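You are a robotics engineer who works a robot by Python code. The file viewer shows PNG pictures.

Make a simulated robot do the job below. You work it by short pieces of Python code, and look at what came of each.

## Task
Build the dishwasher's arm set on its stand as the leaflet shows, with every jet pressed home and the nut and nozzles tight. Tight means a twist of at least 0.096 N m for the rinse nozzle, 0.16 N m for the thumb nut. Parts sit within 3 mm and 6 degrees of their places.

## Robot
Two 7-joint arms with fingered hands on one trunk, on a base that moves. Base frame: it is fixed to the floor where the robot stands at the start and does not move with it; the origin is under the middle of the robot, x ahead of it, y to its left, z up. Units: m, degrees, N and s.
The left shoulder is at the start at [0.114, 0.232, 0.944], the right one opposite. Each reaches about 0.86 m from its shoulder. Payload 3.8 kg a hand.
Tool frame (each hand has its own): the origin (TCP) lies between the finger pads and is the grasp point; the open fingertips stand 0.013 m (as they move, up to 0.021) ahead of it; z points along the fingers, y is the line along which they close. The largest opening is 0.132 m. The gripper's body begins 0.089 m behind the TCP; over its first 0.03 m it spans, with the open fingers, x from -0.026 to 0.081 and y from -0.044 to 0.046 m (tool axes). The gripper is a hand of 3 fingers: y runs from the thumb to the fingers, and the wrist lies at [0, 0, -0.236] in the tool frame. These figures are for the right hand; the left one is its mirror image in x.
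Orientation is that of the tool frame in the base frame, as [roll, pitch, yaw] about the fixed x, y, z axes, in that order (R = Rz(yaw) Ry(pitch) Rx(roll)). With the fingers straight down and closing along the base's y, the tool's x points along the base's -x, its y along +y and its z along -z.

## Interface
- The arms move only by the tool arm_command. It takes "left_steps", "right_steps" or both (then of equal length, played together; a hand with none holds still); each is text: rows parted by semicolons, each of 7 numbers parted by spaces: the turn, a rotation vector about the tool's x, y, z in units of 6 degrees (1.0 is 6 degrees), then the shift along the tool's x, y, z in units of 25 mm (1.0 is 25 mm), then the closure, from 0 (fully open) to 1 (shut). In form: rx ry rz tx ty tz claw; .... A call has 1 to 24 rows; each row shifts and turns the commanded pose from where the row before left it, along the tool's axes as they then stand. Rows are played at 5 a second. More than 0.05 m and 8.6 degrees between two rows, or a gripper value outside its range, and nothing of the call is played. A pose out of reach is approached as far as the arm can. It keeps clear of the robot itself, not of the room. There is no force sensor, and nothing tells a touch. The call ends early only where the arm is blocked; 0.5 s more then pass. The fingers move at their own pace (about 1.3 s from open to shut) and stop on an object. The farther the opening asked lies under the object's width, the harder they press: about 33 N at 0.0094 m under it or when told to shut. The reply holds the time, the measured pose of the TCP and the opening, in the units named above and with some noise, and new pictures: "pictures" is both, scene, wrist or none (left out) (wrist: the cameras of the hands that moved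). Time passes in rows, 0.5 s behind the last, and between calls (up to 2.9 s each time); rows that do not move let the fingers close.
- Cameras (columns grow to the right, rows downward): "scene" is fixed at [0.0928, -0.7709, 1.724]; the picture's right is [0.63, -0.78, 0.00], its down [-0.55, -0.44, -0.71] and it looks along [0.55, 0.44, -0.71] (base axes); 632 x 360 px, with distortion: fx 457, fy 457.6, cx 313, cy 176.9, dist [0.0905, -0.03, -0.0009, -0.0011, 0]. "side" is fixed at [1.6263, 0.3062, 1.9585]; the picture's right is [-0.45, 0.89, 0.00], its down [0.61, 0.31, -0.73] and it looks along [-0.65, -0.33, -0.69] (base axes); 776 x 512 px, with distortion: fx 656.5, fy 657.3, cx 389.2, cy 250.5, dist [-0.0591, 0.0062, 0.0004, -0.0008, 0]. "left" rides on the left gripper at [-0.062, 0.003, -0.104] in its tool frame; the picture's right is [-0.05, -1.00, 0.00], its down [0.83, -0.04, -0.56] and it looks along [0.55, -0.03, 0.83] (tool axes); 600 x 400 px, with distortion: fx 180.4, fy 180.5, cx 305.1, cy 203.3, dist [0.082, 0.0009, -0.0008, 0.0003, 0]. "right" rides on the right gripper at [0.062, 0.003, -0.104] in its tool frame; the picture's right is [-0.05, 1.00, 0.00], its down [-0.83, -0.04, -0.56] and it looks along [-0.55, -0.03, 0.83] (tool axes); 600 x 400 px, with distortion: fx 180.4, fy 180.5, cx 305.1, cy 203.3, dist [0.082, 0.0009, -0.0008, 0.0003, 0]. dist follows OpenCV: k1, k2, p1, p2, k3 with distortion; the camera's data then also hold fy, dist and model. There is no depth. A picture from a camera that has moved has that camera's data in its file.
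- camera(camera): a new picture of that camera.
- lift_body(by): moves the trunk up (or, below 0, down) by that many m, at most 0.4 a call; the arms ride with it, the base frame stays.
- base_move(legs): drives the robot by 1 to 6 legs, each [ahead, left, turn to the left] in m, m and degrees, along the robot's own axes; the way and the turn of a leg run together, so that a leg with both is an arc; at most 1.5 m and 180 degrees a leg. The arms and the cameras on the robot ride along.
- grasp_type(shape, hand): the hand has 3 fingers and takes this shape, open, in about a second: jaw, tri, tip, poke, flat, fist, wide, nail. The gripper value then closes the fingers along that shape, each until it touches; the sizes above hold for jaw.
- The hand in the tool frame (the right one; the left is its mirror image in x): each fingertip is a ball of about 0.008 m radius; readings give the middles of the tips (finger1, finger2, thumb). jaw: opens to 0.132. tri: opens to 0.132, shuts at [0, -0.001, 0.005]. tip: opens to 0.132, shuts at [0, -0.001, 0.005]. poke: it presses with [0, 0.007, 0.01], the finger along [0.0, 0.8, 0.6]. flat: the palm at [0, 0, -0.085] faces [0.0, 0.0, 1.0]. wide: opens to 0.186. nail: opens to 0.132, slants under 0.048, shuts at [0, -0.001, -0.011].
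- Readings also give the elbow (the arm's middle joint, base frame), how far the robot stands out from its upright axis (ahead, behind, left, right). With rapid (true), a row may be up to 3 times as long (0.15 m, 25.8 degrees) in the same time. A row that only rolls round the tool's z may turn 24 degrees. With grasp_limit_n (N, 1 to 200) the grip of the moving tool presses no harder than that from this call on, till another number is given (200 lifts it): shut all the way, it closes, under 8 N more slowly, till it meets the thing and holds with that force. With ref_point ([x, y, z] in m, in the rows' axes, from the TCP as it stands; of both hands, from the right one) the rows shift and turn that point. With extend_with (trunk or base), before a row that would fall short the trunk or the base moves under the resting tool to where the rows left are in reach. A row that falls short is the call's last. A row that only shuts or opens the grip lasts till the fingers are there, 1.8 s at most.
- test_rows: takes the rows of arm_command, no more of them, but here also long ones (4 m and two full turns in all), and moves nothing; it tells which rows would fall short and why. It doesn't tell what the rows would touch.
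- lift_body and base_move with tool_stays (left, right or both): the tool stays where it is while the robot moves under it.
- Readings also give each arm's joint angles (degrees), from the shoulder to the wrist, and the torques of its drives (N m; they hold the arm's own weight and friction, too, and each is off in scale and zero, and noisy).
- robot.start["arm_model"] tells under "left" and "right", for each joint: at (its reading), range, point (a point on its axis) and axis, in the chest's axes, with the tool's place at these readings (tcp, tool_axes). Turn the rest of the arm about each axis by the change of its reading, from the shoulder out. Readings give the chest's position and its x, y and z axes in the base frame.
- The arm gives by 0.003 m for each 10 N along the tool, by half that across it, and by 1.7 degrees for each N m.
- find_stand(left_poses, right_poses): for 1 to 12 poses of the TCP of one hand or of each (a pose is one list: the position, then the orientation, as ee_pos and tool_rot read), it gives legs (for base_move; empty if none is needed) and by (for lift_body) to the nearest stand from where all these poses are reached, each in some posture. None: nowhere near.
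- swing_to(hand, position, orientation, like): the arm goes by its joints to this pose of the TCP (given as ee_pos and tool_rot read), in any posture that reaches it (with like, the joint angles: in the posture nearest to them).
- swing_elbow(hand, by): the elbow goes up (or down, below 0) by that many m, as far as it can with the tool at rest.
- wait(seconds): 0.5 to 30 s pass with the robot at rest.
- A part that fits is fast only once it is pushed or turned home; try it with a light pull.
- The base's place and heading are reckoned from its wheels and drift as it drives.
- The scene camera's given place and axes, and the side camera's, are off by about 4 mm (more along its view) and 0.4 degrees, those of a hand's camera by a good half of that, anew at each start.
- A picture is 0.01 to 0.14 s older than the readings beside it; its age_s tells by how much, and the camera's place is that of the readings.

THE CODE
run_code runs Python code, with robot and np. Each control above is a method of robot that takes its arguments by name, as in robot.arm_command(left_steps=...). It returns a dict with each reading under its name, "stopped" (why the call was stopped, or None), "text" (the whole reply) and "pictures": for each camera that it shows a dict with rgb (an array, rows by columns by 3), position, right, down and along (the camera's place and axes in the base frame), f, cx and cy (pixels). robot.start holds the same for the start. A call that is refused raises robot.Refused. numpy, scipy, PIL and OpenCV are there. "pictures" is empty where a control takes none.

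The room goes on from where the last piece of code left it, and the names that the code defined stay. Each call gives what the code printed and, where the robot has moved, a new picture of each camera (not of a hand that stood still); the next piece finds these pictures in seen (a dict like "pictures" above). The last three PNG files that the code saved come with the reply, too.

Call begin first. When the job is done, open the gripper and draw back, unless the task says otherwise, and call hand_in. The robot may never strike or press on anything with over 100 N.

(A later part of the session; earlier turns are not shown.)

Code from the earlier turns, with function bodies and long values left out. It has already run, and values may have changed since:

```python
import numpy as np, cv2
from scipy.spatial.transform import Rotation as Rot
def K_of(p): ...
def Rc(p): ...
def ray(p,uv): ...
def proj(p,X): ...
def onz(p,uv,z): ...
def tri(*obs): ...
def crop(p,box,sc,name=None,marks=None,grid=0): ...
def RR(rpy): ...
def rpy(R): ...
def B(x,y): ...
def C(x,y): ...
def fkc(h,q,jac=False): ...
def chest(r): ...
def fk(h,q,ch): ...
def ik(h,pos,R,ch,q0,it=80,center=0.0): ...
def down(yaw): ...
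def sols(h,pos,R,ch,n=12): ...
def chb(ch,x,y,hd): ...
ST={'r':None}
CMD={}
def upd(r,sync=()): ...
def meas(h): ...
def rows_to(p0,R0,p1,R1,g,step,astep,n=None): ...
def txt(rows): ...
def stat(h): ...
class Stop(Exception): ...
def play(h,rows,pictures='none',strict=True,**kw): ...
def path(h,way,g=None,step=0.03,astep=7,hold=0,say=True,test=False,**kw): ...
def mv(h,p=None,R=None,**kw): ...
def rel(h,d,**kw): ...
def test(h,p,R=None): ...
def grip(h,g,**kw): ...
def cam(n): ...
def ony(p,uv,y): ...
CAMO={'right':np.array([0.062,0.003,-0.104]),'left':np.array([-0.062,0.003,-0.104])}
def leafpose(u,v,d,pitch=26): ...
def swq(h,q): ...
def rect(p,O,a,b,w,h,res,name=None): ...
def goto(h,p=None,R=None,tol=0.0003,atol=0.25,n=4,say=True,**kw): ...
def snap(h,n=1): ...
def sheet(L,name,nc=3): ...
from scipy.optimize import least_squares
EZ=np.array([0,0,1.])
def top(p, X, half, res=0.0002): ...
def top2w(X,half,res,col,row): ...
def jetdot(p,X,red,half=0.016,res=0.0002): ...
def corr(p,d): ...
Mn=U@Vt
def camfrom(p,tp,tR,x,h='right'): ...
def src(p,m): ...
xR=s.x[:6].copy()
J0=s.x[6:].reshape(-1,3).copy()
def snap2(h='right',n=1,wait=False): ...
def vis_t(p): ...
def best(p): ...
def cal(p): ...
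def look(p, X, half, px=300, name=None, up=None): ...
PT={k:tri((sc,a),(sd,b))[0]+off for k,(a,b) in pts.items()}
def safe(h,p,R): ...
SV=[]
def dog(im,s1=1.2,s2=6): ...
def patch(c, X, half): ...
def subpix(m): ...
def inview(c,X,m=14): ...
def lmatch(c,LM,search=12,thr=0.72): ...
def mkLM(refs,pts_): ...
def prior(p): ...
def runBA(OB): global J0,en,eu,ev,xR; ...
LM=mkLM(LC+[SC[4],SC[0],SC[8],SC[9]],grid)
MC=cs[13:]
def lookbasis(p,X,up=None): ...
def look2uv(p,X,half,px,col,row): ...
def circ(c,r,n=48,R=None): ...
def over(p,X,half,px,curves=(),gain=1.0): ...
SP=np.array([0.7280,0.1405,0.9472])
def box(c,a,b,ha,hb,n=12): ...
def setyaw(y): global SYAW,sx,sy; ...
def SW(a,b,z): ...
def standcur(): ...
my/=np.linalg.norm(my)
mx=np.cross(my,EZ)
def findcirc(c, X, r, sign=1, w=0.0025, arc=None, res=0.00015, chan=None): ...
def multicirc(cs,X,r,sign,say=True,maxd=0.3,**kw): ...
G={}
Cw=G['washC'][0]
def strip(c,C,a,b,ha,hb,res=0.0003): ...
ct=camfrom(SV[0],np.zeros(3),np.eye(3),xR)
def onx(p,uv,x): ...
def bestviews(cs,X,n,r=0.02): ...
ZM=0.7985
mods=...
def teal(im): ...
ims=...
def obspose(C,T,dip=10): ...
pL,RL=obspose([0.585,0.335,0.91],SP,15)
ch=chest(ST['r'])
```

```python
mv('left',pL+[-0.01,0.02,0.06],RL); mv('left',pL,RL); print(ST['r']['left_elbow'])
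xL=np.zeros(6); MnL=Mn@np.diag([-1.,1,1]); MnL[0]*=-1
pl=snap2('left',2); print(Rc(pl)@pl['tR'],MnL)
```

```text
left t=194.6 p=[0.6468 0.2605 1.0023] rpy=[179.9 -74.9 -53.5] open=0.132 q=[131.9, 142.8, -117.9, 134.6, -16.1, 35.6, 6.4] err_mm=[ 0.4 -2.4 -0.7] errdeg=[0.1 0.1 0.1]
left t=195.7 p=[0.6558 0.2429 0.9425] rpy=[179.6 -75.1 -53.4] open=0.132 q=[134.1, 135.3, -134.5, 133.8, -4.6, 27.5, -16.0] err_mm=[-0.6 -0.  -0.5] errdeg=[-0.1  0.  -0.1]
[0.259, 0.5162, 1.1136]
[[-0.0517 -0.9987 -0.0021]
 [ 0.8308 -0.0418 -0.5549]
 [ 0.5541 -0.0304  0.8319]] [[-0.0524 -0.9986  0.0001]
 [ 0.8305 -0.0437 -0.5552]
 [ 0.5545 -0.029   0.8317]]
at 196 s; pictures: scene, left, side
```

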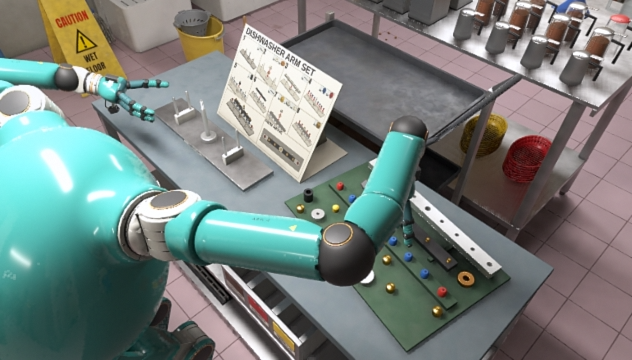

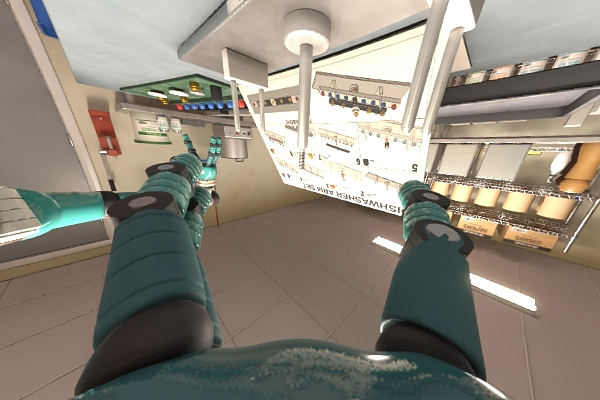

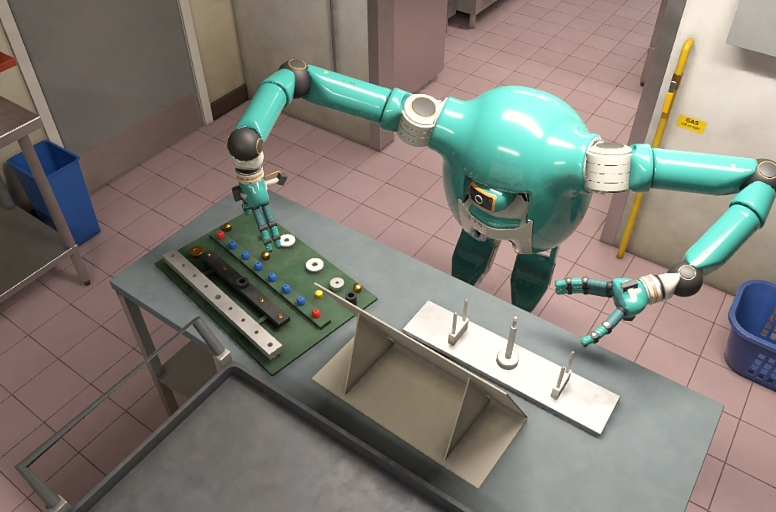

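```python
MN={'right':Mn,'left':MnL}; XH={'right':xR,'left':xL}
WT=[np.eye(3),np.zeros(3)]   # odometry -> world
def o2w(p,R): return WT[0]@p+WT[1],WT[0]@R
def w2o(p,R): return WT[0].T@(np.array(p)-WT[1]),WT[0].T@R
def camat(p,tp,tR):
    h=p['h']; x=XH[h]; q=dict(p); q['position']=tp+tR@(CAMO[h]+x[:3]); q['right'],q['down'],q['along']=Rot.from_rotvec(x[3:6]).as_matrix()@MN[h]@tR.T
    q['wp'],q['wR']=tp,tR; q['raw']=p.get('raw',p); return q
def prior2(p,usecmd=True):
    h=p['h']; Rcm=(MN[h].T@Rc(p)).T; pc=p['position']-Rcm@CAMO[h]
    P=[p['tp'],pc]; Rs=[p['tR'],Rcm]; w=[.3,.45]
    if usecmd and np.linalg.norm((p['tp']+pc)/2-p['cp'])<0.0035: P.append(p['cp']); Rs.append(p['cR']); w.append(.25)
    w=np.array(w)/sum(w)
    return o2w(sum(a*b for a,b in zip(w,P)),Rot.from_matrix(Rs).mean(weights=w).as_matrix())
def solvepose(p,tp,tR,X,U,sp=0.0008,sr=0.12,px=0.15):
    def f(x):
        c=camat(p,tp+x[:3],Rot.from_rotvec(x[3:]).as_matrix()@tR); e=(proj(c,X)-U)/px
        e=e/np.sqrt(1+(e**2).sum(1,keepdims=True)/4)**0.9
        return np.r_[e.ravel(),x[:3]/sp,x[3:]/np.radians(sr)]
    def f0(x): return np.r_[((proj(camat(p,tp+x[:3],Rot.from_rotvec(x[3:]).as_matrix()@tR),X)-U)/0.5).ravel(),x[:3]/sp,x[3:]/np.radians(sr)]
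    x=least_squares(f0,np.zeros(6),x_scale=1e-3,loss='soft_l1').x
    s_=least_squares(f,x,x_scale=1e-3); x=s_.x
    c=camat(p,tp+x[:3],Rot.from_rotvec(x[3:]).as_matrix()@tR); c['res']=np.median(np.linalg.norm(proj(c,X)-U,axis=1)); c['n']=len(X); c['dev']=x; c['cov']=np.linalg.inv(s_.jac.T@s_.jac)
    return c
JPRES=[True]*8
def locate(p,search=8,sp=0.0008,sr=0.12,say=False,extra=None):
    p=p.get('raw',p); tp,tR=prior2(p); c=camat(p,tp,tR); c['n']=0; c['res']=0; c['dev']=np.zeros(6)
    for it in range(2):
        X=[];U=[]
        for k,uv in lmatch(c,LM,search if it==0 else 4): X.append(LM[k]['X']); U.append(uv)
        for k in range(8):
            if JPRES[k] and np.linalg.norm(c['position']-J0[k])<0.33 and inview(c,J0[k],8) and teal(top(c,J0[k],0.006)).mean()<0.02:
                o=jetdot(c,J0[k],k in(0,7))
                if o and np.linalg.norm(o[0]-proj(c,J0[k]))<4: X.append(J0[k]); U.append(o[0])
        if extra:
            for a,b in extra(c): X.append(a); U.append(b)
        if len(X)<2: break
        c=solvepose(p,tp,tR,np.array(X),np.array(U),sp,sr)
        if np.abs(c['dev'][:3]).max()<0.001: break
    if say: print('loc',p['h'],'n',c['n'],'res %.2f'%c['res'],'dev mm',(c['dev'][:3]*1000).round(1),'deg',np.degrees(c['dev'][3:]).round(2),'tcp',c['wp'])
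    return c
cl=locate(pl,14,0.003,0.4,True); print(np.sqrt(np.diag(cl['cov']))*1000)
def spcur(): return [circ(SP,0.003,12),circ([*SP[:2],0.9185],0.0067,20),circ([*SP[:2],0.817],0.024,40)]
sheet([over(cl,[*SP[:2],0.93],0.03,500,spcur()),over(cl,[*SP[:2],0.83],0.04,500,spcur())],'a.png')
```

```text
loc left n 174 res 0.12 dev mm [-1.2  1.8  0.9] deg [-0.22 -0.41  0.13] tcp [0.6552 0.2444 0.9426]
[0.1736 0.1005 0.1571 0.3053 0.5118 0.4952]
at 196 s; pictures: a.png
```

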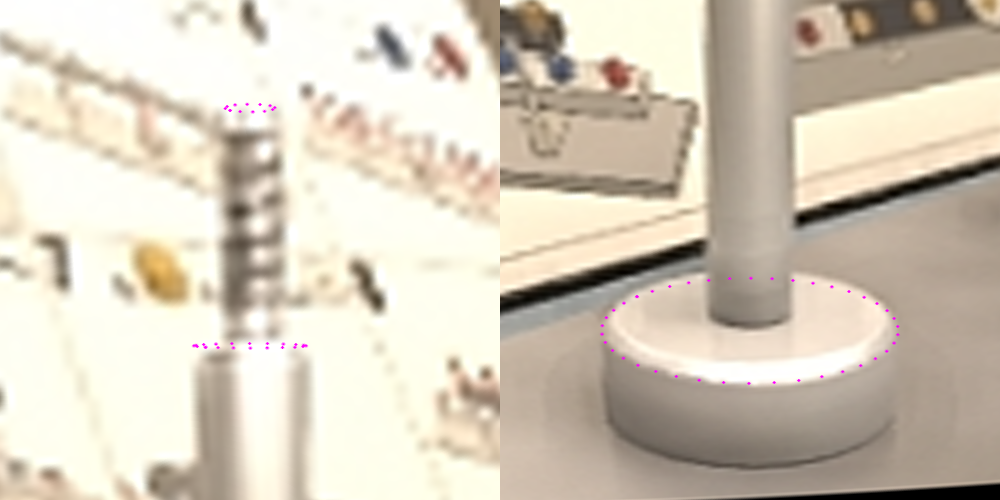

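```python
def bx(c,a,ha,hb,z0,z1): return ('b',np.array(c[:2],float),np.array(a[:2],float),ha,hb,z0,z1)
def cy(c,r,z0,z1): return ('c',np.array(c[:2],float),r,z0,z1)
def sdist(o,P):
    d=P[:,:2]-o[1]
    if o[0]=='b':
        a=o[2]; q=np.c_[np.abs(d@a)-o[3],np.abs(d@np.array([-a[1],a[0]]))-o[4],np.maximum(o[5]-P[:,2],P[:,2]-o[6])]
    else: q=np.c_[np.linalg.norm(d,axis=1)-o[2],np.maximum(o[3]-P[:,2],P[:,2]-o[4])]
    return np.linalg.norm(np.maximum(q,0),axis=1)+np.minimum(q.max(1),0)
def handsph(yt):
    out=[]
    for x,s_ in((0.012,1),(-0.012,1),(0,-1)):
        k=[(yt,0.005,0.008),(yt+(0.014 if s_>0 else 0.010)*min(1.2,(0.075-yt)/0.048),-0.015,0.0115),(0.036+0.5*yt,-0.046,0.0135),(0.036,-0.095,0.014)]
        for a,b in zip(k[:-1],k[1:]):
            for t in np.linspace(0,1,5): v=np.array(a)*(1-t)+np.array(b)*t; out.append([x,s_*v[0],v[1],v[2]])
    out.append([0.062,0,-0.11,0.022])
    return np.array(out)
def clear(p,R,yt,obsd,skip=()):
    H=handsph(yt); P=np.array(p)+H[:,:3]@R.T
    return min(((sdist(o,P)-H[:,3]).min(),k) for k,o in obsd.items() if k not in skip)
MAT={'wash':bx(Cw,mx,0.018,0.22,0.8,0.8287),'rinse':bx(G['rinseC'][0],mx,0.016,0.16,0.8,0.825),'rack':bx(J0.mean(0),mx,0.018,0.22,0.79,0.808),
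 'bronze':cy(G['bronze'][0],0.018,0.79,0.8104),'w1':cy(G['w1'][0],0.022,0.79,0.8113),'w2':cy(G['w2'][0],0.022,0.79,0.8113),'nut':cy(G['nut'][0],0.017,0.79,0.8134),'spacer':cy(G['spacer'][0],0.013,0.79,0.8285),'yellow':cy(PT['yellow'],0.009,0.79,0.816)}
for k in('n1','n2','n3','n4'): MAT[k]=cy(PT[k],0.01,0.79,0.817)
for i in range(8): MAT['j%d'%i]=cy(J0[i],0.009,0.8,0.8277)
for b in(-0.145,-0.075,0.075,0.145): MAT['stud%g'%b]=cy(G['rinseC'][0]+b*my,0.004,0.8,0.835)
def yawscan(name,X,z,yt,obsd=MAT):
    print(name,' '.join('%d:%.0f'%(y,1000*clear([X[0],X[1],z],down(y),yt,obsd,(name,))[0]) for y in range(-170,171,10)))
yawscan('bronze',G['bronze'][0],0.8125,0.033)
yawscan('w1',G['w1'][0],0.8143,0.037); yawscan('w2',G['w2'][0],0.8143,0.037)
```

```text
bronze -170:-11 -160:-8 -150:-11 -140:-13 -130:-13 -120:-13 -110:-13 -100:-13 -90:-13 -80:-13 -70:-12 -60:-8 -50:-8 -40:-14 -30:-15 -20:-14 -10:-13 0:-16 10:-15 20:-13 30:-12 40:-5 50:-8 60:-10 70:-11 80:-11 90:-9 100:-6 110:-2 120:2 130:3 140:-4 150:-10 160:-13 170:-13
w1 -170:29 -160:35 -150:39 -140:35 -130:34 -120:33 -110:34 -100:34 -90:33 -80:34 -70:30 -60:24 -50:18 -40:16 -30:15 -20:18 -10:15 0:16 10:19 20:24 30:31 40:38 50:40 60:38 70:37 80:38 90:39 100:42 110:39 120:35 130:29 140:23 150:20 160:19 170:20
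w2 -170:4 -160:1 -150:1 -140:5 -130:8 -120:6 -110:7 -100:7 -90:6 -80:7 -70:12 -60:19 -50:26 -40:29 -30:22 -20:15 -10:9 0:5 10:4 20:6 30:10 40:16 50:18 60:12 70:9 80:9 90:12 100:17 110:23 120:31 130:25 140:18 150:10 160:4 170:1
at 196 s; pictures: none, as the robot has not moved
```

```python
for y in range(116,136,2):
    R=down(y); p=G['bronze'][0]-0.0015*R[:,1]; p[2]=0.8125; print(y,clear(p,R,0.030,MAT,('bronze',)))
CIRC={'w1':(G['w1'][0],0.022,-1,dict(arc='far')),'w2':(G['w2'][0],0.022,-1,dict(arc='far')),'nut':(G['nut'][0],0.017,-1,dict(arc='far')),'bronze':(G['bronze'][0],0.018,-1,dict(arc='far',chan=[1,-1,0])),'washC':(Cw,0.0073,1,{}),'rinseC':(G['rinseC'][0],0.0074,1,{})}
def matextra(c):
    out=[]
    for k,(X,r_,sg,kw) in CIRC.items():
        if np.linalg.norm(c['position']-X)<0.3 and inview(c,X,22) and teal(top(c,X,r_+0.002,0.0005)).mean()<0.02:
            o=findcirc(c,X,r_,sg,w=0.003,**kw)
            if o and o[2]<0.0002 and abs(o[1]-r_)<0.0007: out.append((X,proj(c,o[0])))
    return out
def gfor(yt): return float(np.clip((0.074-yt)/0.0675,0,1))
def yawof(R): return (np.degrees(np.arctan2(R[1,0],R[0,0]))-180+180)%360-180
def yawpath(h,p1,y0,y1,step=0.03,**kw):
    # straight line with an explicit yaw sweep (world pose)
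    p0=o2w(*CMD[h])[0]; n=max(1,int(np.ceil(abs(y1-y0)/80)))
    return path(h,[w2o(p0+(np.array(p1)-p0)*(i+1)/n,down(y0+(y1-y0)*(i+1)/n)) for i in range(n)],step=step,**kw)
def wmv(h,p,R=None,**kw):
    R=o2w(*CMD[h])[1] if R is None else R
    return mv(h,*w2o(p,R),**kw)
def fix(h,c,p,R=None,**kw):
    # move so that the tool, located as c, comes to world pose p,R
    d=WT[0].T@(np.array(p)-c['wp']); Rn=CMD[h][1] if R is None else WT[0].T@R@c['wR'].T@WT[0]@CMD[h][1]
    return mv(h,CMD[h][0]+d,Rn,**kw)
R=down(126); pg=G['bronze'][0]-0.0015*R[:,1]; pg[2]=0.8125
yawpath('right',[pg[0],pg[1],0.90],-30,-234,g=gfor(0.030))
wmv('right',[pg[0],pg[1],0.855],R)
c=locate(snap2(),say=True,extra=matextra); print(c['tips'])
sheet([over(c,G['bronze'][0],0.06,600,[circ(G['bronze'][0],0.018)],1.3)],'a.png')
```

```text
116 (np.float64(0.0005696077773682893), 'wash')
118 (np.float64(0.0014996752516679458), 'wash')
120 (np.float64(0.0024832065208341813), 'wash')
122 (np.float64(0.003516815715552419), 'wash')
124 (np.float64(0.004597308577931145), 'wash')
126 (np.float64(0.00476287523592276), 'rinse')
128 (np.float64(0.0035096751344957707), 'rinse')
130 (np.float64(0.002256304678706727), 'rinse')
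132 (np.float64(0.001004482616627396), 'rinse')
134 (np.float64(-0.00024343022674402394), 'rinse')
right t=202.4 p=[ 0.7657 -0.6843  0.8986] rpy=[180.    0.5 -54.2] open=0.0464 q=[106.2, 89.3, -86.9, 40.3, 107.1, -90.4, 119.3] err_mm=[ 1.3  2.4 -1.4] errdeg=[ 0.4  0.3 -0.2]
right t=203.2 p=[ 0.7635 -0.689   0.8522] rpy=[179.9   0.3 -54. ] open=0.0464 q=[99.4, 88.8, -86.0, 42.2, 109.8, -84.6, 119.5] err_mm=[-0.9 -2.3 -2.8] errdeg=[0.2 0.3 0. ]
loc right n 5 res 0.10 dev mm [0.5 0.6 0.4] deg [ 0.01  0.02 -0.06] tcp [ 0.7641 -0.6863  0.8534]
[[ 0.0117  0.0314  0.0049]
 [-0.0109  0.0305  0.0055]
 [-0.0002 -0.0324  0.0035]]
at 203 s; pictures: scene, right, side, a.png
```

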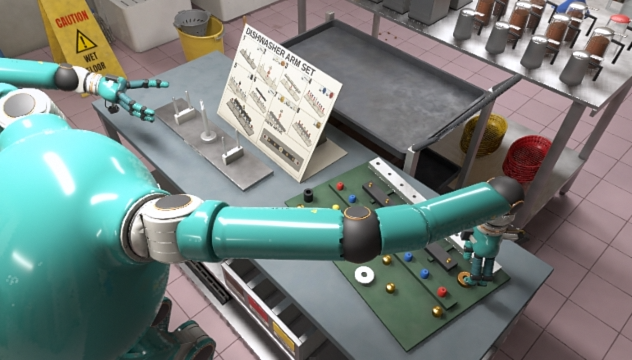

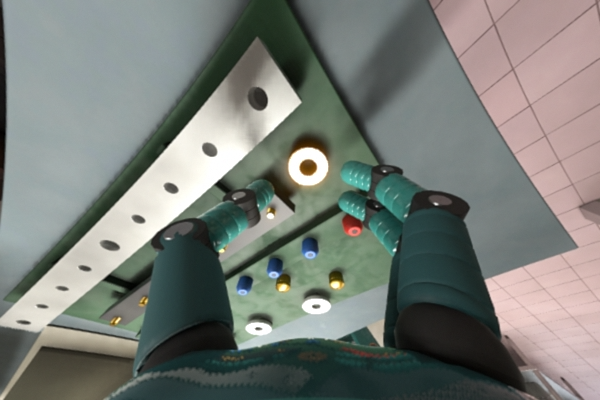

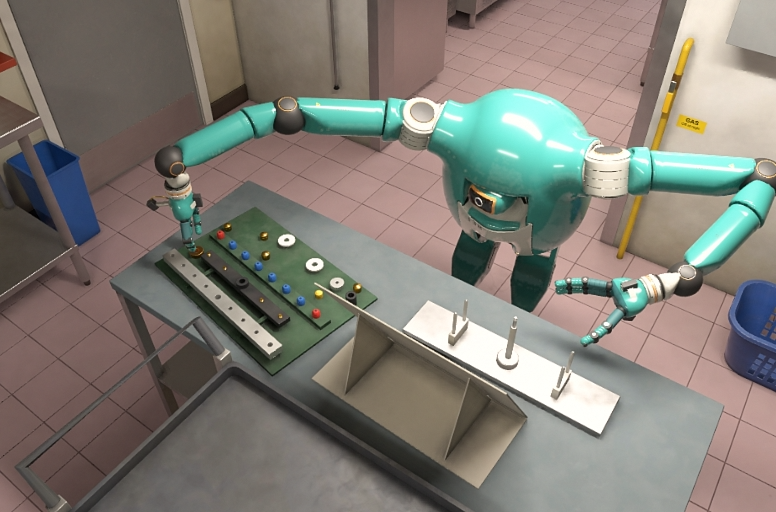

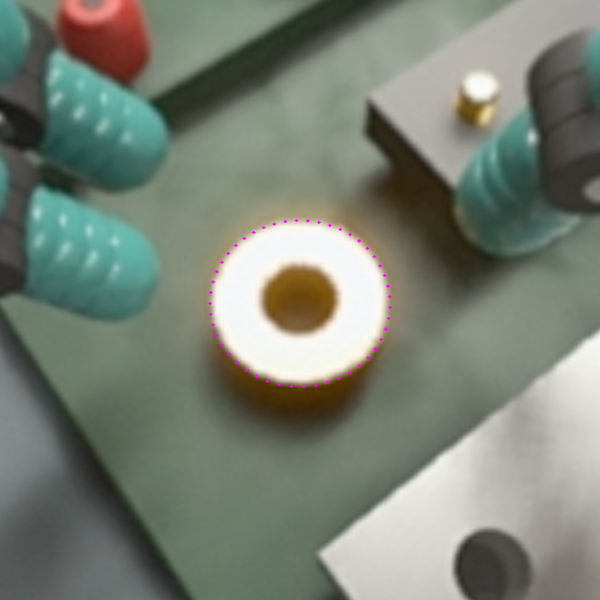

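```python
pg=G['bronze'][0]-0.0003*R[:,1]; pg[2]=0.8125
fix('right',c,[pg[0],pg[1],0.825],step=0.01)
c=locate(snap2(),say=True,extra=matextra); ims=[over(c,G['bronze'][0],0.06,600,[circ(G['bronze'][0],0.018)],1.3)]
fix('right',c,[pg[0],pg[1],0.813],step=0.004)
c=locate(snap2(),say=True,extra=matextra); print(c['tips']); ims+=[over(c,G['bronze'][0],0.06,600,[circ(G['bronze'][0],0.018)],1.3)]
sheet(ims,'a.png')
```

```text
right t=204.2 p=[ 0.7631 -0.6871  0.8241] rpy=[180.    0.3 -54. ] open=0.0464 q=[95.3, 87.8, -85.5, 42.4, 111.3, -81.2, 119.4] err_mm=[-0.6  0.7 -2.5] errdeg=[0.2 0.2 0. ]
loc right n 4 res 0.12 dev mm [ 0.7  0.2 -0.5] deg [-0.01  0.06 -0.07] tcp [ 0.7639 -0.6866  0.8247]
right t=205.1 p=[ 0.7642 -0.687   0.8127] rpy=[180.    0.3 -54. ] open=0.0464 q=[93.7, 87.4, -85.3, 42.3, 111.9, -79.9, 119.2] err_mm=[ 1.   1.5 -2.2] errdeg=[0.2 0.2 0. ]
loc right n 4 res 0.08 dev mm [0.4 0.6 0.3] deg [ 0.02  0.07 -0.07] tcp [ 0.7633 -0.687   0.8135]
[[ 0.0117  0.0314  0.0049]
 [-0.0109  0.0305  0.0055]
 [-0.0002 -0.0324  0.0035]]
at 205 s; pictures: scene, right, side, a.png
```

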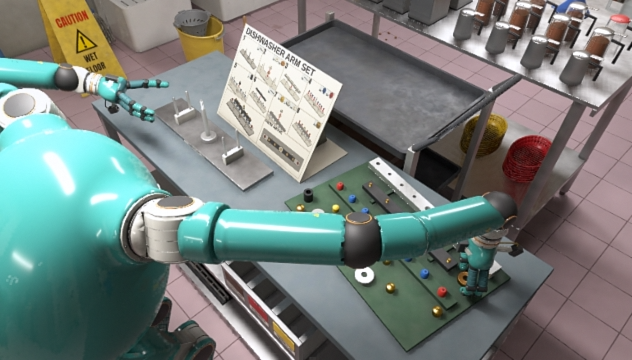

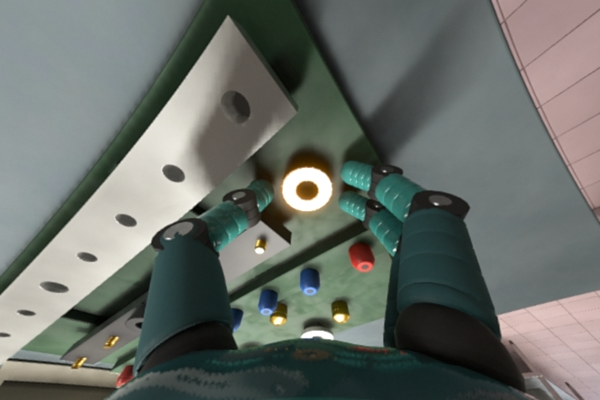

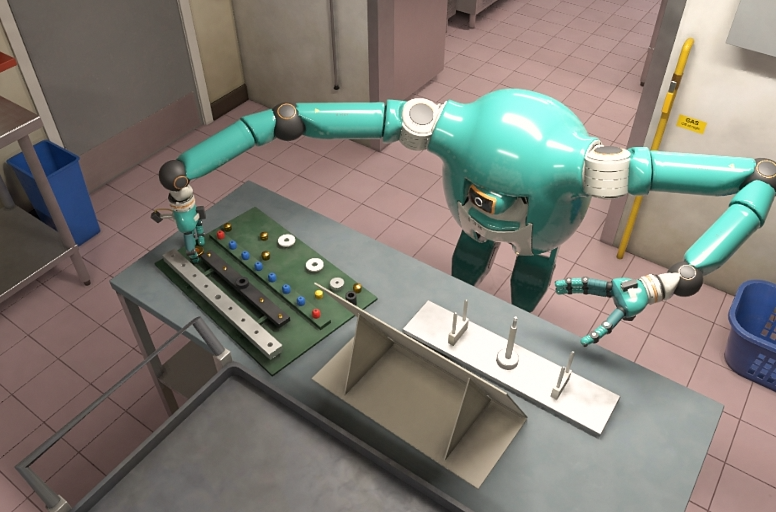

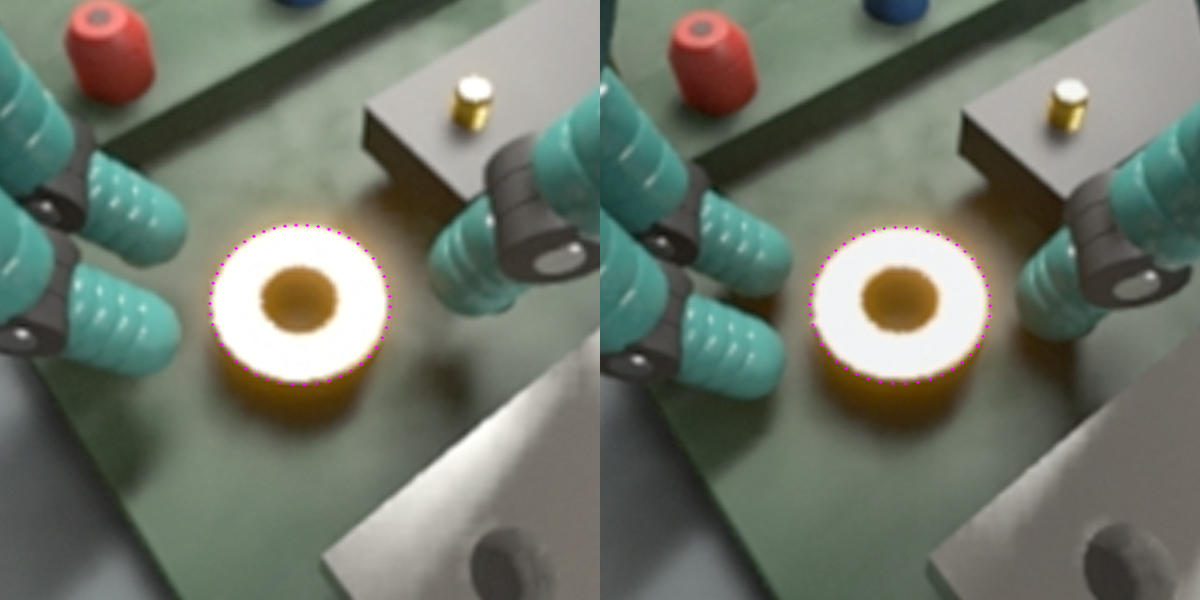

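```python
fix('right',c,[pg[0],pg[1],0.8116],step=0.002)
c=locate(snap2(),say=True,extra=matextra); ims=[over(c,G['bronze'][0],0.04,400,[circ(G['bronze'][0],0.018)],1.3)]
grip('right',1.0,grasp_limit_n=15)
CIRC.pop('bronze')
c=locate(snap2(),say=True,extra=matextra); print(c['tips']); ims+=[over(c,G['bronze'][0],0.04,400,[circ(G['bronze'][0],0.018)],1.3)]
cg=c
o=findcirc(c,G['bronze'][0],0.0075,1); print(o); HB=c['wR'].T@(o[0]-c['wp']); print('in hand',HB)
rel('right',[0,0,0.025],step=0.005)
c=locate(snap2(),say=True,extra=matextra); print(c['tips']); X=c['wp']+c['wR']@HB; ims+=[over(c,X,0.04,400,[circ(X,0.018),circ(X,0.0075,16)],1.3)]
print(findcirc(c,X,0.0075,1),X)
sheet(ims,'a.png')
```

```text
right t=205.5 p=[ 0.7641 -0.6871  0.8124] rpy=[-180.     0.3  -54. ] open=0.0464 q=[93.6, 87.3, -85.2, 42.3, 111.9, -79.7, 119.2] err_mm=[ 0.8  1.8 -0.7] errdeg=[0.2 0.2 0. ]
loc right n 4 res 0.11 dev mm [0.4 0.6 0.7] deg [ 0.01  0.03 -0.1 ] tcp [ 0.7633 -0.6872  0.8133]
right t=206.4 p=[ 0.7641 -0.6872  0.8123] rpy=[179.9   0.3 -54. ] open=0.0317 q=[93.7, 87.3, -85.3, 42.3, 111.8, -79.8, 119.3] err_mm=[ 0.8  1.7 -0.8] errdeg=[0.2 0.3 0. ]
loc right n 4 res 0.09 dev mm [0.4 0.2 0.1] deg [-0.02  0.03 -0.09] tcp [ 0.763  -0.6873  0.813 ]
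[[ 0.0117  0.0235  0.0047]
 [-0.0117  0.0226  0.0047]
 [-0.0001 -0.0253  0.0038]]
(array([ 0.7626, -0.6877,  0.8104]), np.float64(0.007606793035582233), np.float64(1.7842150571642946e-05), np.float64(1.0))
in hand [0.0002 0.0005 0.0026]
right t=207.8 p=[ 0.7636 -0.6898  0.8357] rpy=[179.8   0.4 -54.2] open=0.0274 q=[96.2, 88.2, -84.4, 41.9, 110.1, -82.9, 119.2] err_mm=[ 0.3 -0.9 -2.4] errdeg=[ 0.2  0.4 -0.2]
loc right n 4 res 0.11 dev mm [-0.1  0.6 -0.4] deg [-0.01 -0.01  0.01] tcp [ 0.7634 -0.6884  0.8367]
[[ 0.0119  0.0195  0.0055]
 [-0.0121  0.0211  0.0049]
 [ 0.0005 -0.0225  0.0034]]
(array([ 0.7627, -0.6891,  0.8341]), np.float64(0.007699343646944696), np.float64(0.00013236711060076898), np.float64(1.0)) [ 0.763  -0.6889  0.8341]
at 208 s; pictures: scene, right, side, a.png
```

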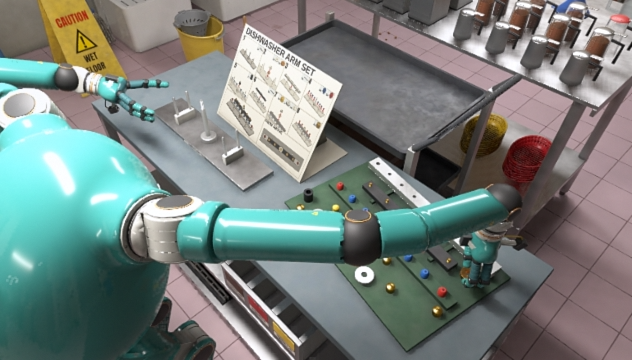

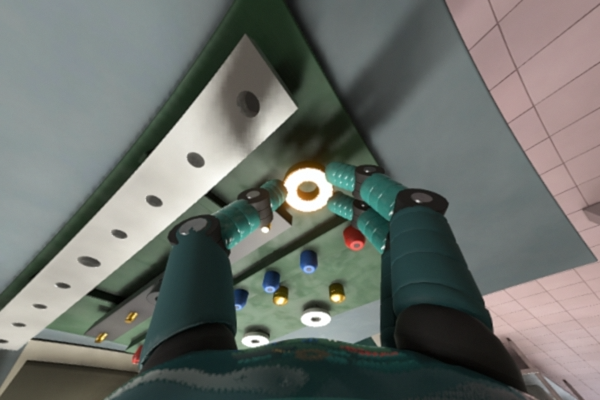

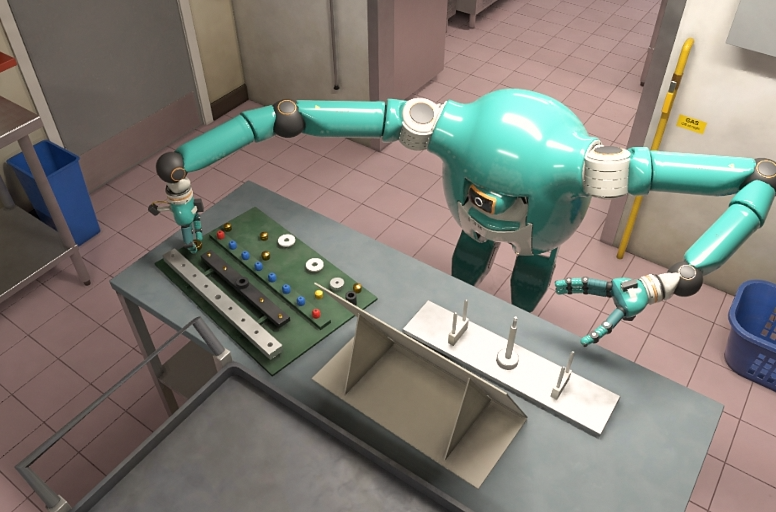

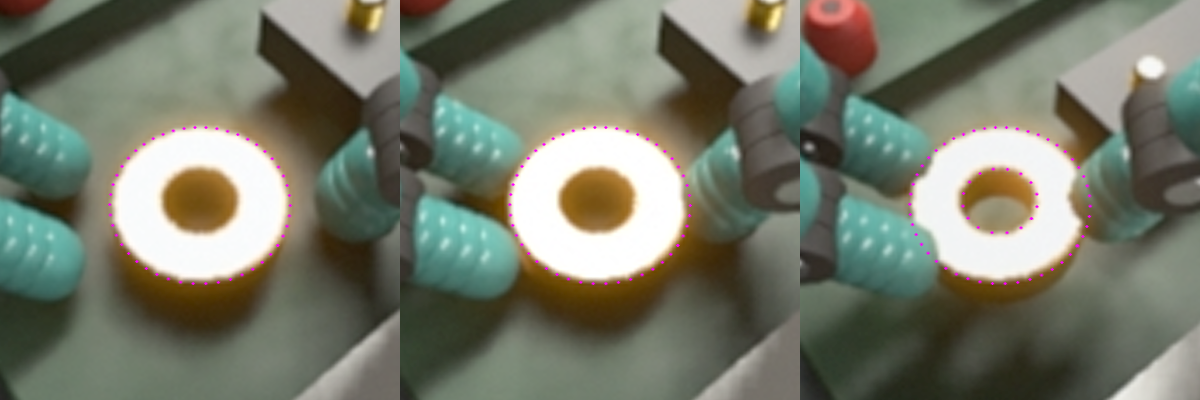

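```python
wmv('right',[0.75,-0.66,0.92])
yawpath('right',[0.68,-0.40,0.96],-234,-8)
wmv('right',[0.66,-0.15,0.98],down(-8))
def tgt(H,X,R): return np.array(X)-R@H     # TCP so that in-hand point H comes to X
R=down(-8); p=tgt(HB,[SP[0],SP[1],SP[2]+0.012+0.02],R); wmv('right',p,R)
c=locate(snap2(),say=True); print(c['tips'])
def both(c,curves,X,half=0.035,px=500,name='a.png',left=True):
    global cl
    ims=[over(c,X,half,px,curves)]
    if left: cl=locate(snap2('left'),10,0.003,0.4,True); ims.append(over(cl,X,half,px,curves))
    sheet(ims,name)
def ringcur(c,H,ro,ri,hh):
    X=c['wp']+c['wR']@H; g=(0,255,0)
    return [(circ(X,ro),g),(circ(X,ri,16),g),(circ(X-hh*EZ,ro),g)]
both(c,spcur()+ringcur(c,HB,0.018,0.0075,0.012),SP+[0,0,0.012])
```

```text
right t=208.9 p=[ 0.7518 -0.6598  0.916 ] rpy=[179.9   0.3 -54.2] open=0.0274 q=[106.9, 96.1, -84.2, 55.5, 105.2, -91.0, 127.9] err_mm=[ 1.8  0.2 -4. ] errdeg=[ 0.2  0.3 -0.2]
right t=216.4 p=[ 0.6804 -0.3999  0.9586] rpy=[179.9  -0.2 172.4] open=0.0275 q=[102.3, 103.9, -60.8, 114.6, 108.5, -95.1, -43.9] err_mm=[ 0.4  0.1 -1.4] errdeg=[0.1 0.2 0.4]
right t=218.7 p=[ 0.6598 -0.1478  0.9777] rpy=[-180.    -0.4  172.1] open=0.0275 q=[121.5, 66.1, -64.1, 119.7, 111.0, -98.4, 1.9] err_mm=[-0.2  2.2 -2.3] errdeg=[0.1 0.4 0.1]
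right t=221.1 p=[0.7264 0.1414 0.98  ] rpy=[180.   -0.3 172.2] open=0.0273 q=[133.2, 11.7, -71.5, 57.8, 101.2, -98.2, -5.8] err_mm=[-1.7  1.5 -1.8] errdeg=[0.  0.3 0.2]
loc right n 124 res 0.06 dev mm [-0.1  1.3 -0.8] deg [-0.05  0.01  0.05] tcp [0.7263 0.1423 0.9794]
[[ 0.0119  0.0195  0.0055]
 [-0.0121  0.0211  0.0049]
 [ 0.0005 -0.0225  0.0034]]
loc left n 182 res 0.11 dev mm [-1.6  2.2  0.4] deg [-0.2  -0.37  0.09] tcp [0.6551 0.2447 0.9429]
at 221 s; pictures: scene, right, side, a.png
```

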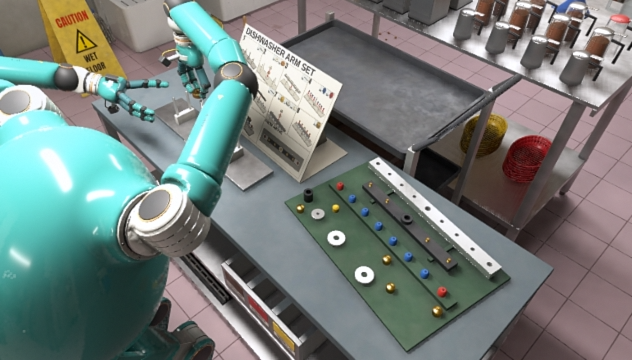

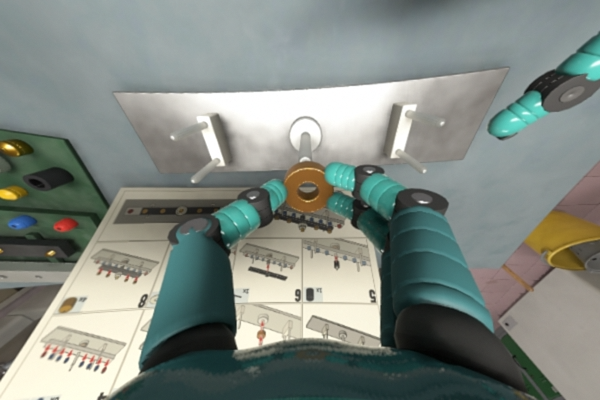

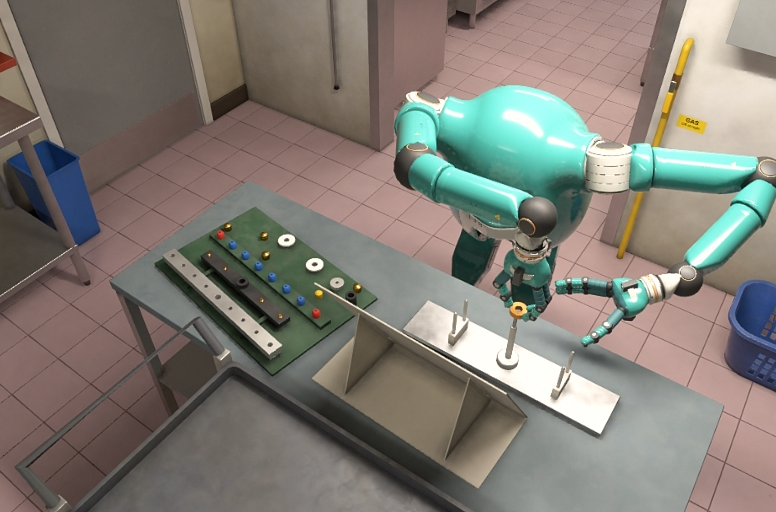

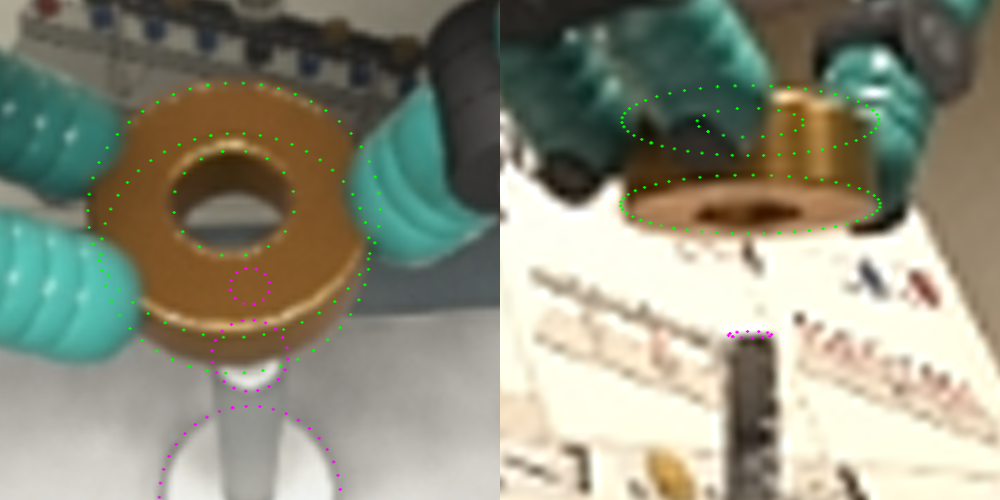

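```python
def ringlen(c,H,r,sign,**kw):
    X=c['wp']+c['wR']@H; o=findcirc(c,X,r,sign,**kw); print('circle',o); return c['wR'].T@(o[0]-c['wp'])
HB=HB+[0,0,0.0005]
H2=ringlen(c,HB,0.0178,-1,arc='far',chan=[1,0,-1],w=0.002); print(HB,H2)
HB=HB+[-0.0001,0,0]
def align(h,H,X,R,tol=0.00025,n=4,step=0.004,say=True,ztol=0.0008,extra=None,c=None):
    # bring in-hand point H to world X by vision
    for i in range(n+1):
        if c is None or i>0: c=locate(snap2(h),extra=extra)
        e=np.array(X)-(c['wp']+c['wR']@H)
        if (np.abs(e[:2]).max()<tol and abs(e[2])<ztol) or i==n: break
        fix(h,c,tgt(H,X,R),R if np.degrees(Rot.from_matrix(R@c['wR'].T).magnitude())>0.3 else None,step=step,say=False) if np.degrees(Rot.from_matrix(R@c['wR'].T).magnitude())>0.3 else fix(h,c,c['wp']+e,step=step,say=False)
    if say: print('align it',i,'err mm',(e*1000).round(2),'rot',np.degrees(Rot.from_matrix(R@c['wR'].T).as_rotvec()).round(2),'n',c['n'],'res %.2f'%c['res'],'tq',c['tq'])
    return c
c=align('right',HB,[SP[0],SP[1],SP[2]+0.012+0.004],R)
c=align('right',HB,[SP[0],SP[1],0.9185+0.012+0.003],R)
both(c,spcur()+ringcur(c,HB,0.018,0.0075,0.012),[SP[0],SP[1],0.93],0.03)
```

```text
circle (array([0.7277, 0.1429, 0.9763]), np.float64(0.017199317660375538), np.float64(0.00022061694545245057), np.float64(1.0))
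[0.0002 0.0005 0.0031] [-0.0013  0.0008  0.0031]
align it 4 err mm [ 0.65  0.21 -0.7 ] rot [-0.11 -0.12 -0.19] n 121 res 0.07 tq [19.07, 5.21, 6.26, -1.24, 0.01, -0.01, 0.09]
align it 4 err mm [-0.12 -1.17 -0.83] rot [-0.09 -0.12 -0.16] n 94 res 0.06 tq [19.01, 5.24, 6.36, -1.01, -0.03, 0.05, 0.12]
loc left n 136 res 0.11 dev mm [-1.5  2.   0.5] deg [-0.19 -0.37  0.05] tcp [0.6551 0.2447 0.9429]
at 227 s; pictures: scene, right, side, a.png
```

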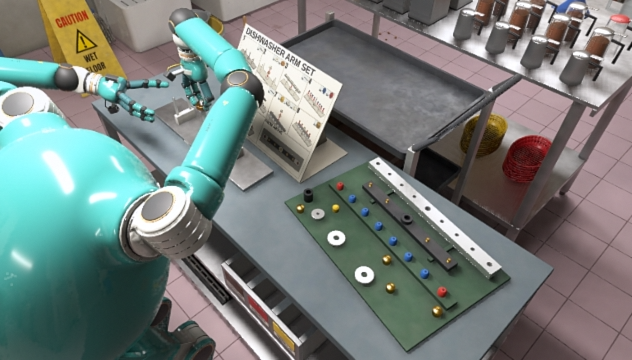

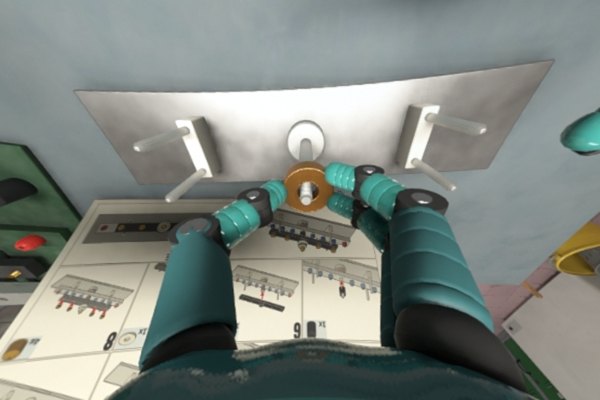

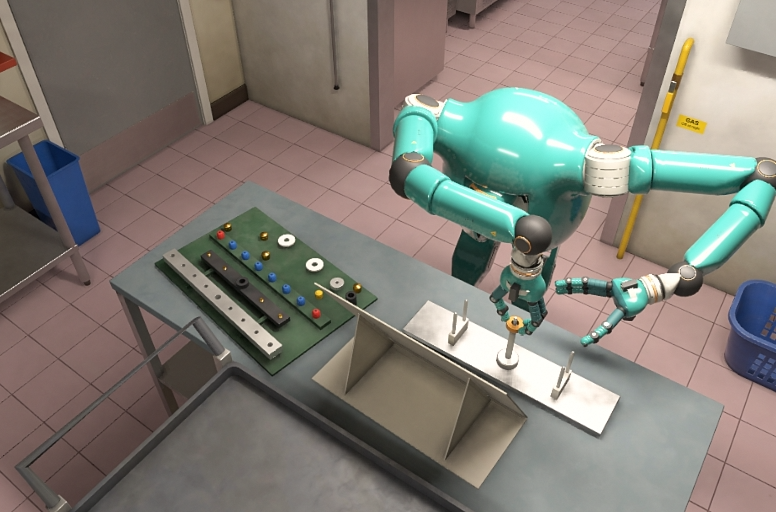

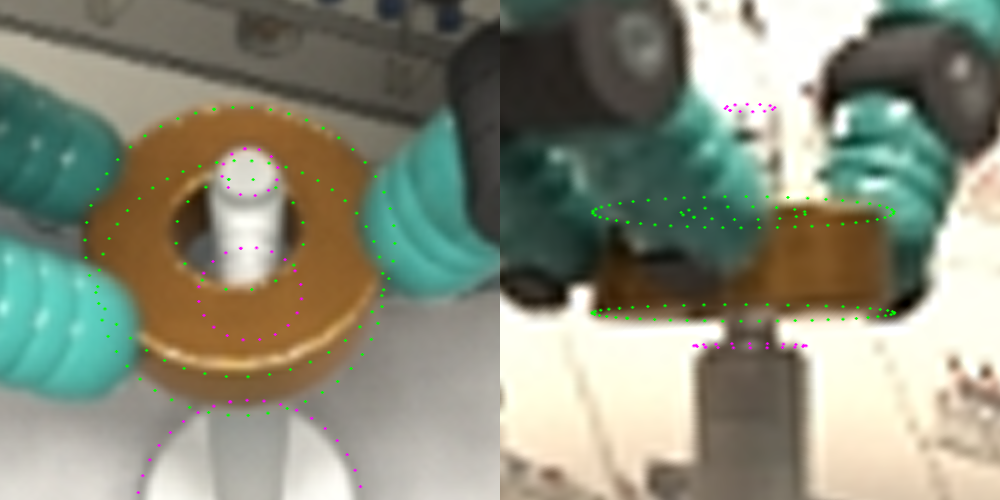

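```python
def probe(d,hold=0):
    rel('right',np.array(d)*1e-3,say=False,hold=hold); c=locate(snap2())
    print(d,hold,'hole-axis',((c['wp']+c['wR']@HB-[SP[0],SP[1],0.9305])*1000).round(2),'vis-cmd',((c['wp']-CMD['right'][0])*1000).round(2),c['q'],ST['r']['chest position']); return c
for d,hh in [((0,0,0),0),((0,0,0),5),((0,-0.3,0),0),((0,-0.3,0),0),((0,-0.3,0),0),((0,-0.3,0),0),((0,0,0),5),((0,0.3,0),0),((0,0.3,0),0),((0,0.3,0),0),((0,0.3,0),0),((0.3,0,0),0),((0.3,0,0),0),((0.3,0,0),0),((-0.3,0,0),0),((-0.3,0,0),0),((-0.3,0,0),0)]: c=probe(d,hh)
```

```text
(0, 0, 0) 0 hole-axis [0.03 1.16 3.93] vis-cmd [ 0.61  1.31 -0.79] [131.1, 12.5, -74.9, 61.3, 100.8, -94.0, -4.4] [0.295, -0.0275, 1.0723]
(0, 0, 0) 5 hole-axis [0.01 1.14 3.78] vis-cmd [ 0.58  1.29 -0.93] [131.1, 12.5, -74.9, 61.3, 100.8, -94.0, -4.4] [0.295, -0.0275, 1.0723]
(0, -0.3, 0) 0 hole-axis [0.01 1.14 3.8 ] vis-cmd [ 0.58  1.59 -0.92] [131.1, 12.5, -74.9, 61.3, 100.8, -94.0, -4.4] [0.295, -0.0275, 1.0723]
(0, -0.3, 0) 0 hole-axis [-0.17 -0.24  3.56] vis-cmd [ 0.4   0.51 -1.15] [131.0, 12.8, -74.9, 61.8, 100.8, -94.0, -4.2] [0.295, -0.0275, 1.0723]
(0, -0.3, 0) 0 hole-axis [-0.12 -0.23  3.54] vis-cmd [ 0.45  0.82 -1.17] [131.0, 12.8, -74.9, 61.8, 100.8, -94.0, -4.2] [0.295, -0.0274, 1.0723]
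(0, -0.3, 0) 0 hole-axis [-0.07 -0.32  3.58] vis-cmd [ 0.5   1.03 -1.13] [131.0, 12.8, -74.9, 61.8, 100.8, -94.0, -4.2] [0.295, -0.0275, 1.0723]
(0, 0, 0) 5 hole-axis [-0.13 -0.23  3.56] vis-cmd [ 0.44  1.11 -1.15] [131.0, 12.8, -74.9, 61.8, 100.8, -94.0, -4.2] [0.295, -0.0275, 1.0723]
(0, 0.3, 0) 0 hole-axis [-0.13 -0.24  3.55] vis-cmd [ 0.44  0.81 -1.16] [131.0, 12.8, -74.9, 61.8, 100.8, -94.0, -4.2] [0.295, -0.0275, 1.0723]
(0, 0.3, 0) 0 hole-axis [-0.12 -0.24  3.56] vis-cmd [ 0.45  0.51 -1.15] [131.0, 12.8, -74.9, 61.8, 100.8, -94.0, -4.2] [0.295, -0.0275, 1.0723]
(0, 0.3, 0) 0 hole-axis [0.07 1.08 3.11] vis-cmd [ 0.64  1.53 -1.6 ] [131.0, 12.4, -74.9, 61.3, 100.8, -94.0, -4.4] [0.295, -0.0274, 1.0723]
(0, 0.3, 0) 0 hole-axis [0.06 1.09 3.2 ] vis-cmd [ 0.63  1.23 -1.52] [131.1, 12.4, -74.9, 61.3, 100.8, -94.0, -4.4] [0.295, -0.0275, 1.0723]
(0.3, 0, 0) 0 hole-axis [0.03 1.17 3.21] vis-cmd [ 0.3   1.32 -1.51] [131.1, 12.5, -74.9, 61.3, 100.8, -94.0, -4.4] [0.295, -0.0275, 1.0723]
(0.3, 0, 0) 0 hole-axis [0.84 0.28 3.87] vis-cmd [ 0.81  0.43 -0.84] [131.1, 12.6, -74.8, 61.3, 100.8, -94.1, -4.5] [0.295, -0.0275, 1.0723]
(0.3, 0, 0) 0 hole-axis [0.8  0.34 3.98] vis-cmd [ 0.47  0.49 -0.74] [131.1, 12.6, -74.8, 61.3, 100.8, -94.1, -4.5] [0.295, -0.0274, 1.0723]
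(-0.3, 0, 0) 0 hole-axis [-0.23  0.49  3.77] vis-cmd [-0.26  0.63 -0.94] [131.0, 12.6, -74.8, 61.6, 100.8, -94.0, -4.3] [0.295, -0.0275, 1.0723]
(-0.3, 0, 0) 0 hole-axis [-0.05  0.47  3.51] vis-cmd [ 0.22  0.62 -1.2 ] [131.0, 12.6, -74.8, 61.5, 100.8, -94.0, -4.3] [0.295, -0.0275, 1.0723]
(-0.3, 0, 0) 0 hole-axis [-0.12  0.49  3.46] vis-cmd [ 0.45  0.64 -1.26] [131.0, 12.6, -74.8, 61.5, 100.8, -94.0, -4.3] [0.295, -0.0275, 1.0723]
at 235 s; pictures: scene, side
```

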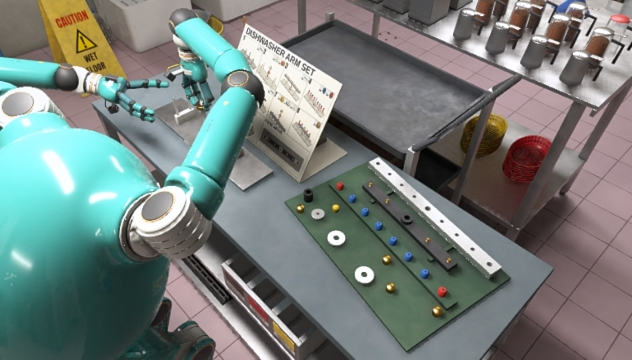

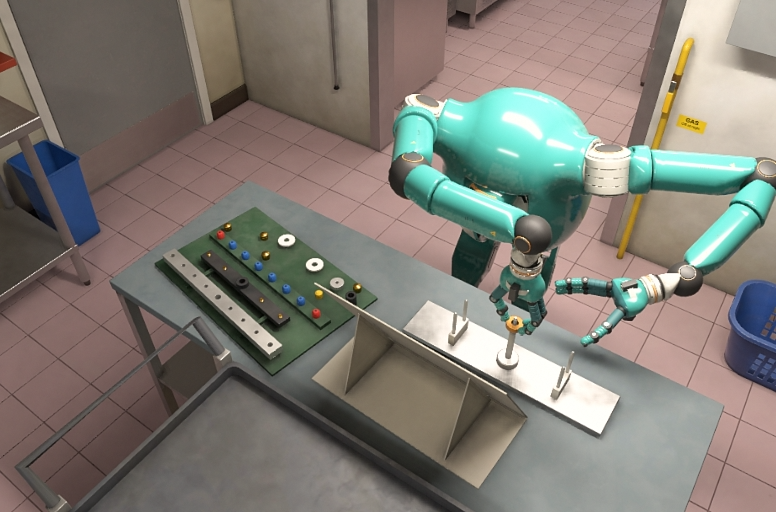

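```python
for d in [(0,-0.5,12),(0,0,-2),(0,0,-2),(0,0,-2),(0,0,-2),(0,0,-2),(0,0,-2),(0,0,12),(0,0,-3),(0,0,-3),(0,0,-3),(0,0,-3)]: c=probe(d)
```

```text
(0, -0.5, 12) 0 hole-axis [-0.65  0.01 15.17] vis-cmd [-0.08  0.65 -1.54] [131.9, 12.8, -74.0, 61.1, 101.2, -95.1, -4.5] [0.295, -0.0274, 1.0723]
(0, 0, -2) 0 hole-axis [-0.32 -0.49 13.95] vis-cmd [ 0.25  0.16 -0.76] [131.8, 12.8, -74.1, 61.2, 101.1, -95.0, -4.5] [0.295, -0.0275, 1.0723]
(0, 0, -2) 0 hole-axis [-0.05 -0.4  11.96] vis-cmd [ 0.52  0.25 -0.75] [131.6, 12.8, -74.2, 61.3, 101.0, -94.9, -4.4] [0.295, -0.0275, 1.0723]
(0, 0, -2) 0 hole-axis [-0.03 -0.4   9.39] vis-cmd [ 0.54  0.25 -1.32] [131.4, 12.8, -74.2, 61.4, 100.8, -94.7, -4.4] [0.295, -0.0275, 1.0723]
(0, 0, -2) 0 hole-axis [-0.52  0.25  7.35] vis-cmd [ 0.05  0.9  -1.37] [131.2, 12.7, -74.3, 61.5, 100.7, -94.5, -4.3] [0.295, -0.0275, 1.0723]
(0, 0, -2) 0 hole-axis [-0.32  0.05  5.92] vis-cmd [ 0.25  0.7  -0.8 ] [131.0, 12.7, -74.4, 61.6, 100.6, -94.4, -4.2] [0.295, -0.0275, 1.0723]
(0, 0, -2) 0 hole-axis [-0.85  0.79  3.49] vis-cmd [-0.28  1.44 -1.22] [130.8, 12.5, -74.4, 61.7, 100.4, -94.3, -4.1] [0.295, -0.0274, 1.0723]
(0, 0, 12) 0 hole-axis [-0.88  0.84 15.1 ] vis-cmd [-0.31  1.48 -1.62] [131.8, 12.6, -73.7, 60.9, 100.8, -95.3, -4.5] [0.2948, -0.0275, 1.0723]
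(0, 0, -3) 0 hole-axis [-0.63  0.82 12.74] vis-cmd [-0.06  1.47 -0.97] [131.6, 12.5, -73.8, 61.0, 100.7, -95.2, -4.4] [0.295, -0.0275, 1.0723]
(0, 0, -3) 0 hole-axis [-0.62  0.83  8.99] vis-cmd [-0.05  1.48 -1.72] [131.2, 12.5, -73.9, 61.2, 100.5, -94.9, -4.3] [0.2951, -0.0275, 1.0723]
(0, 0, -3) 0 hole-axis [-0.53  0.92  6.61] vis-cmd [ 0.04  1.56 -1.1 ] [131.0, 12.5, -74.0, 61.3, 100.3, -94.7, -4.2] [0.2951, -0.0275, 1.0723]
(0, 0, -3) 0 hole-axis [-0.55  0.9   3.66] vis-cmd [ 0.02  1.55 -1.06] [130.7, 12.4, -74.1, 61.5, 100.1, -94.5, -4.1] [0.295, -0.0275, 1.0723]
at 242 s; pictures: scene, side
```

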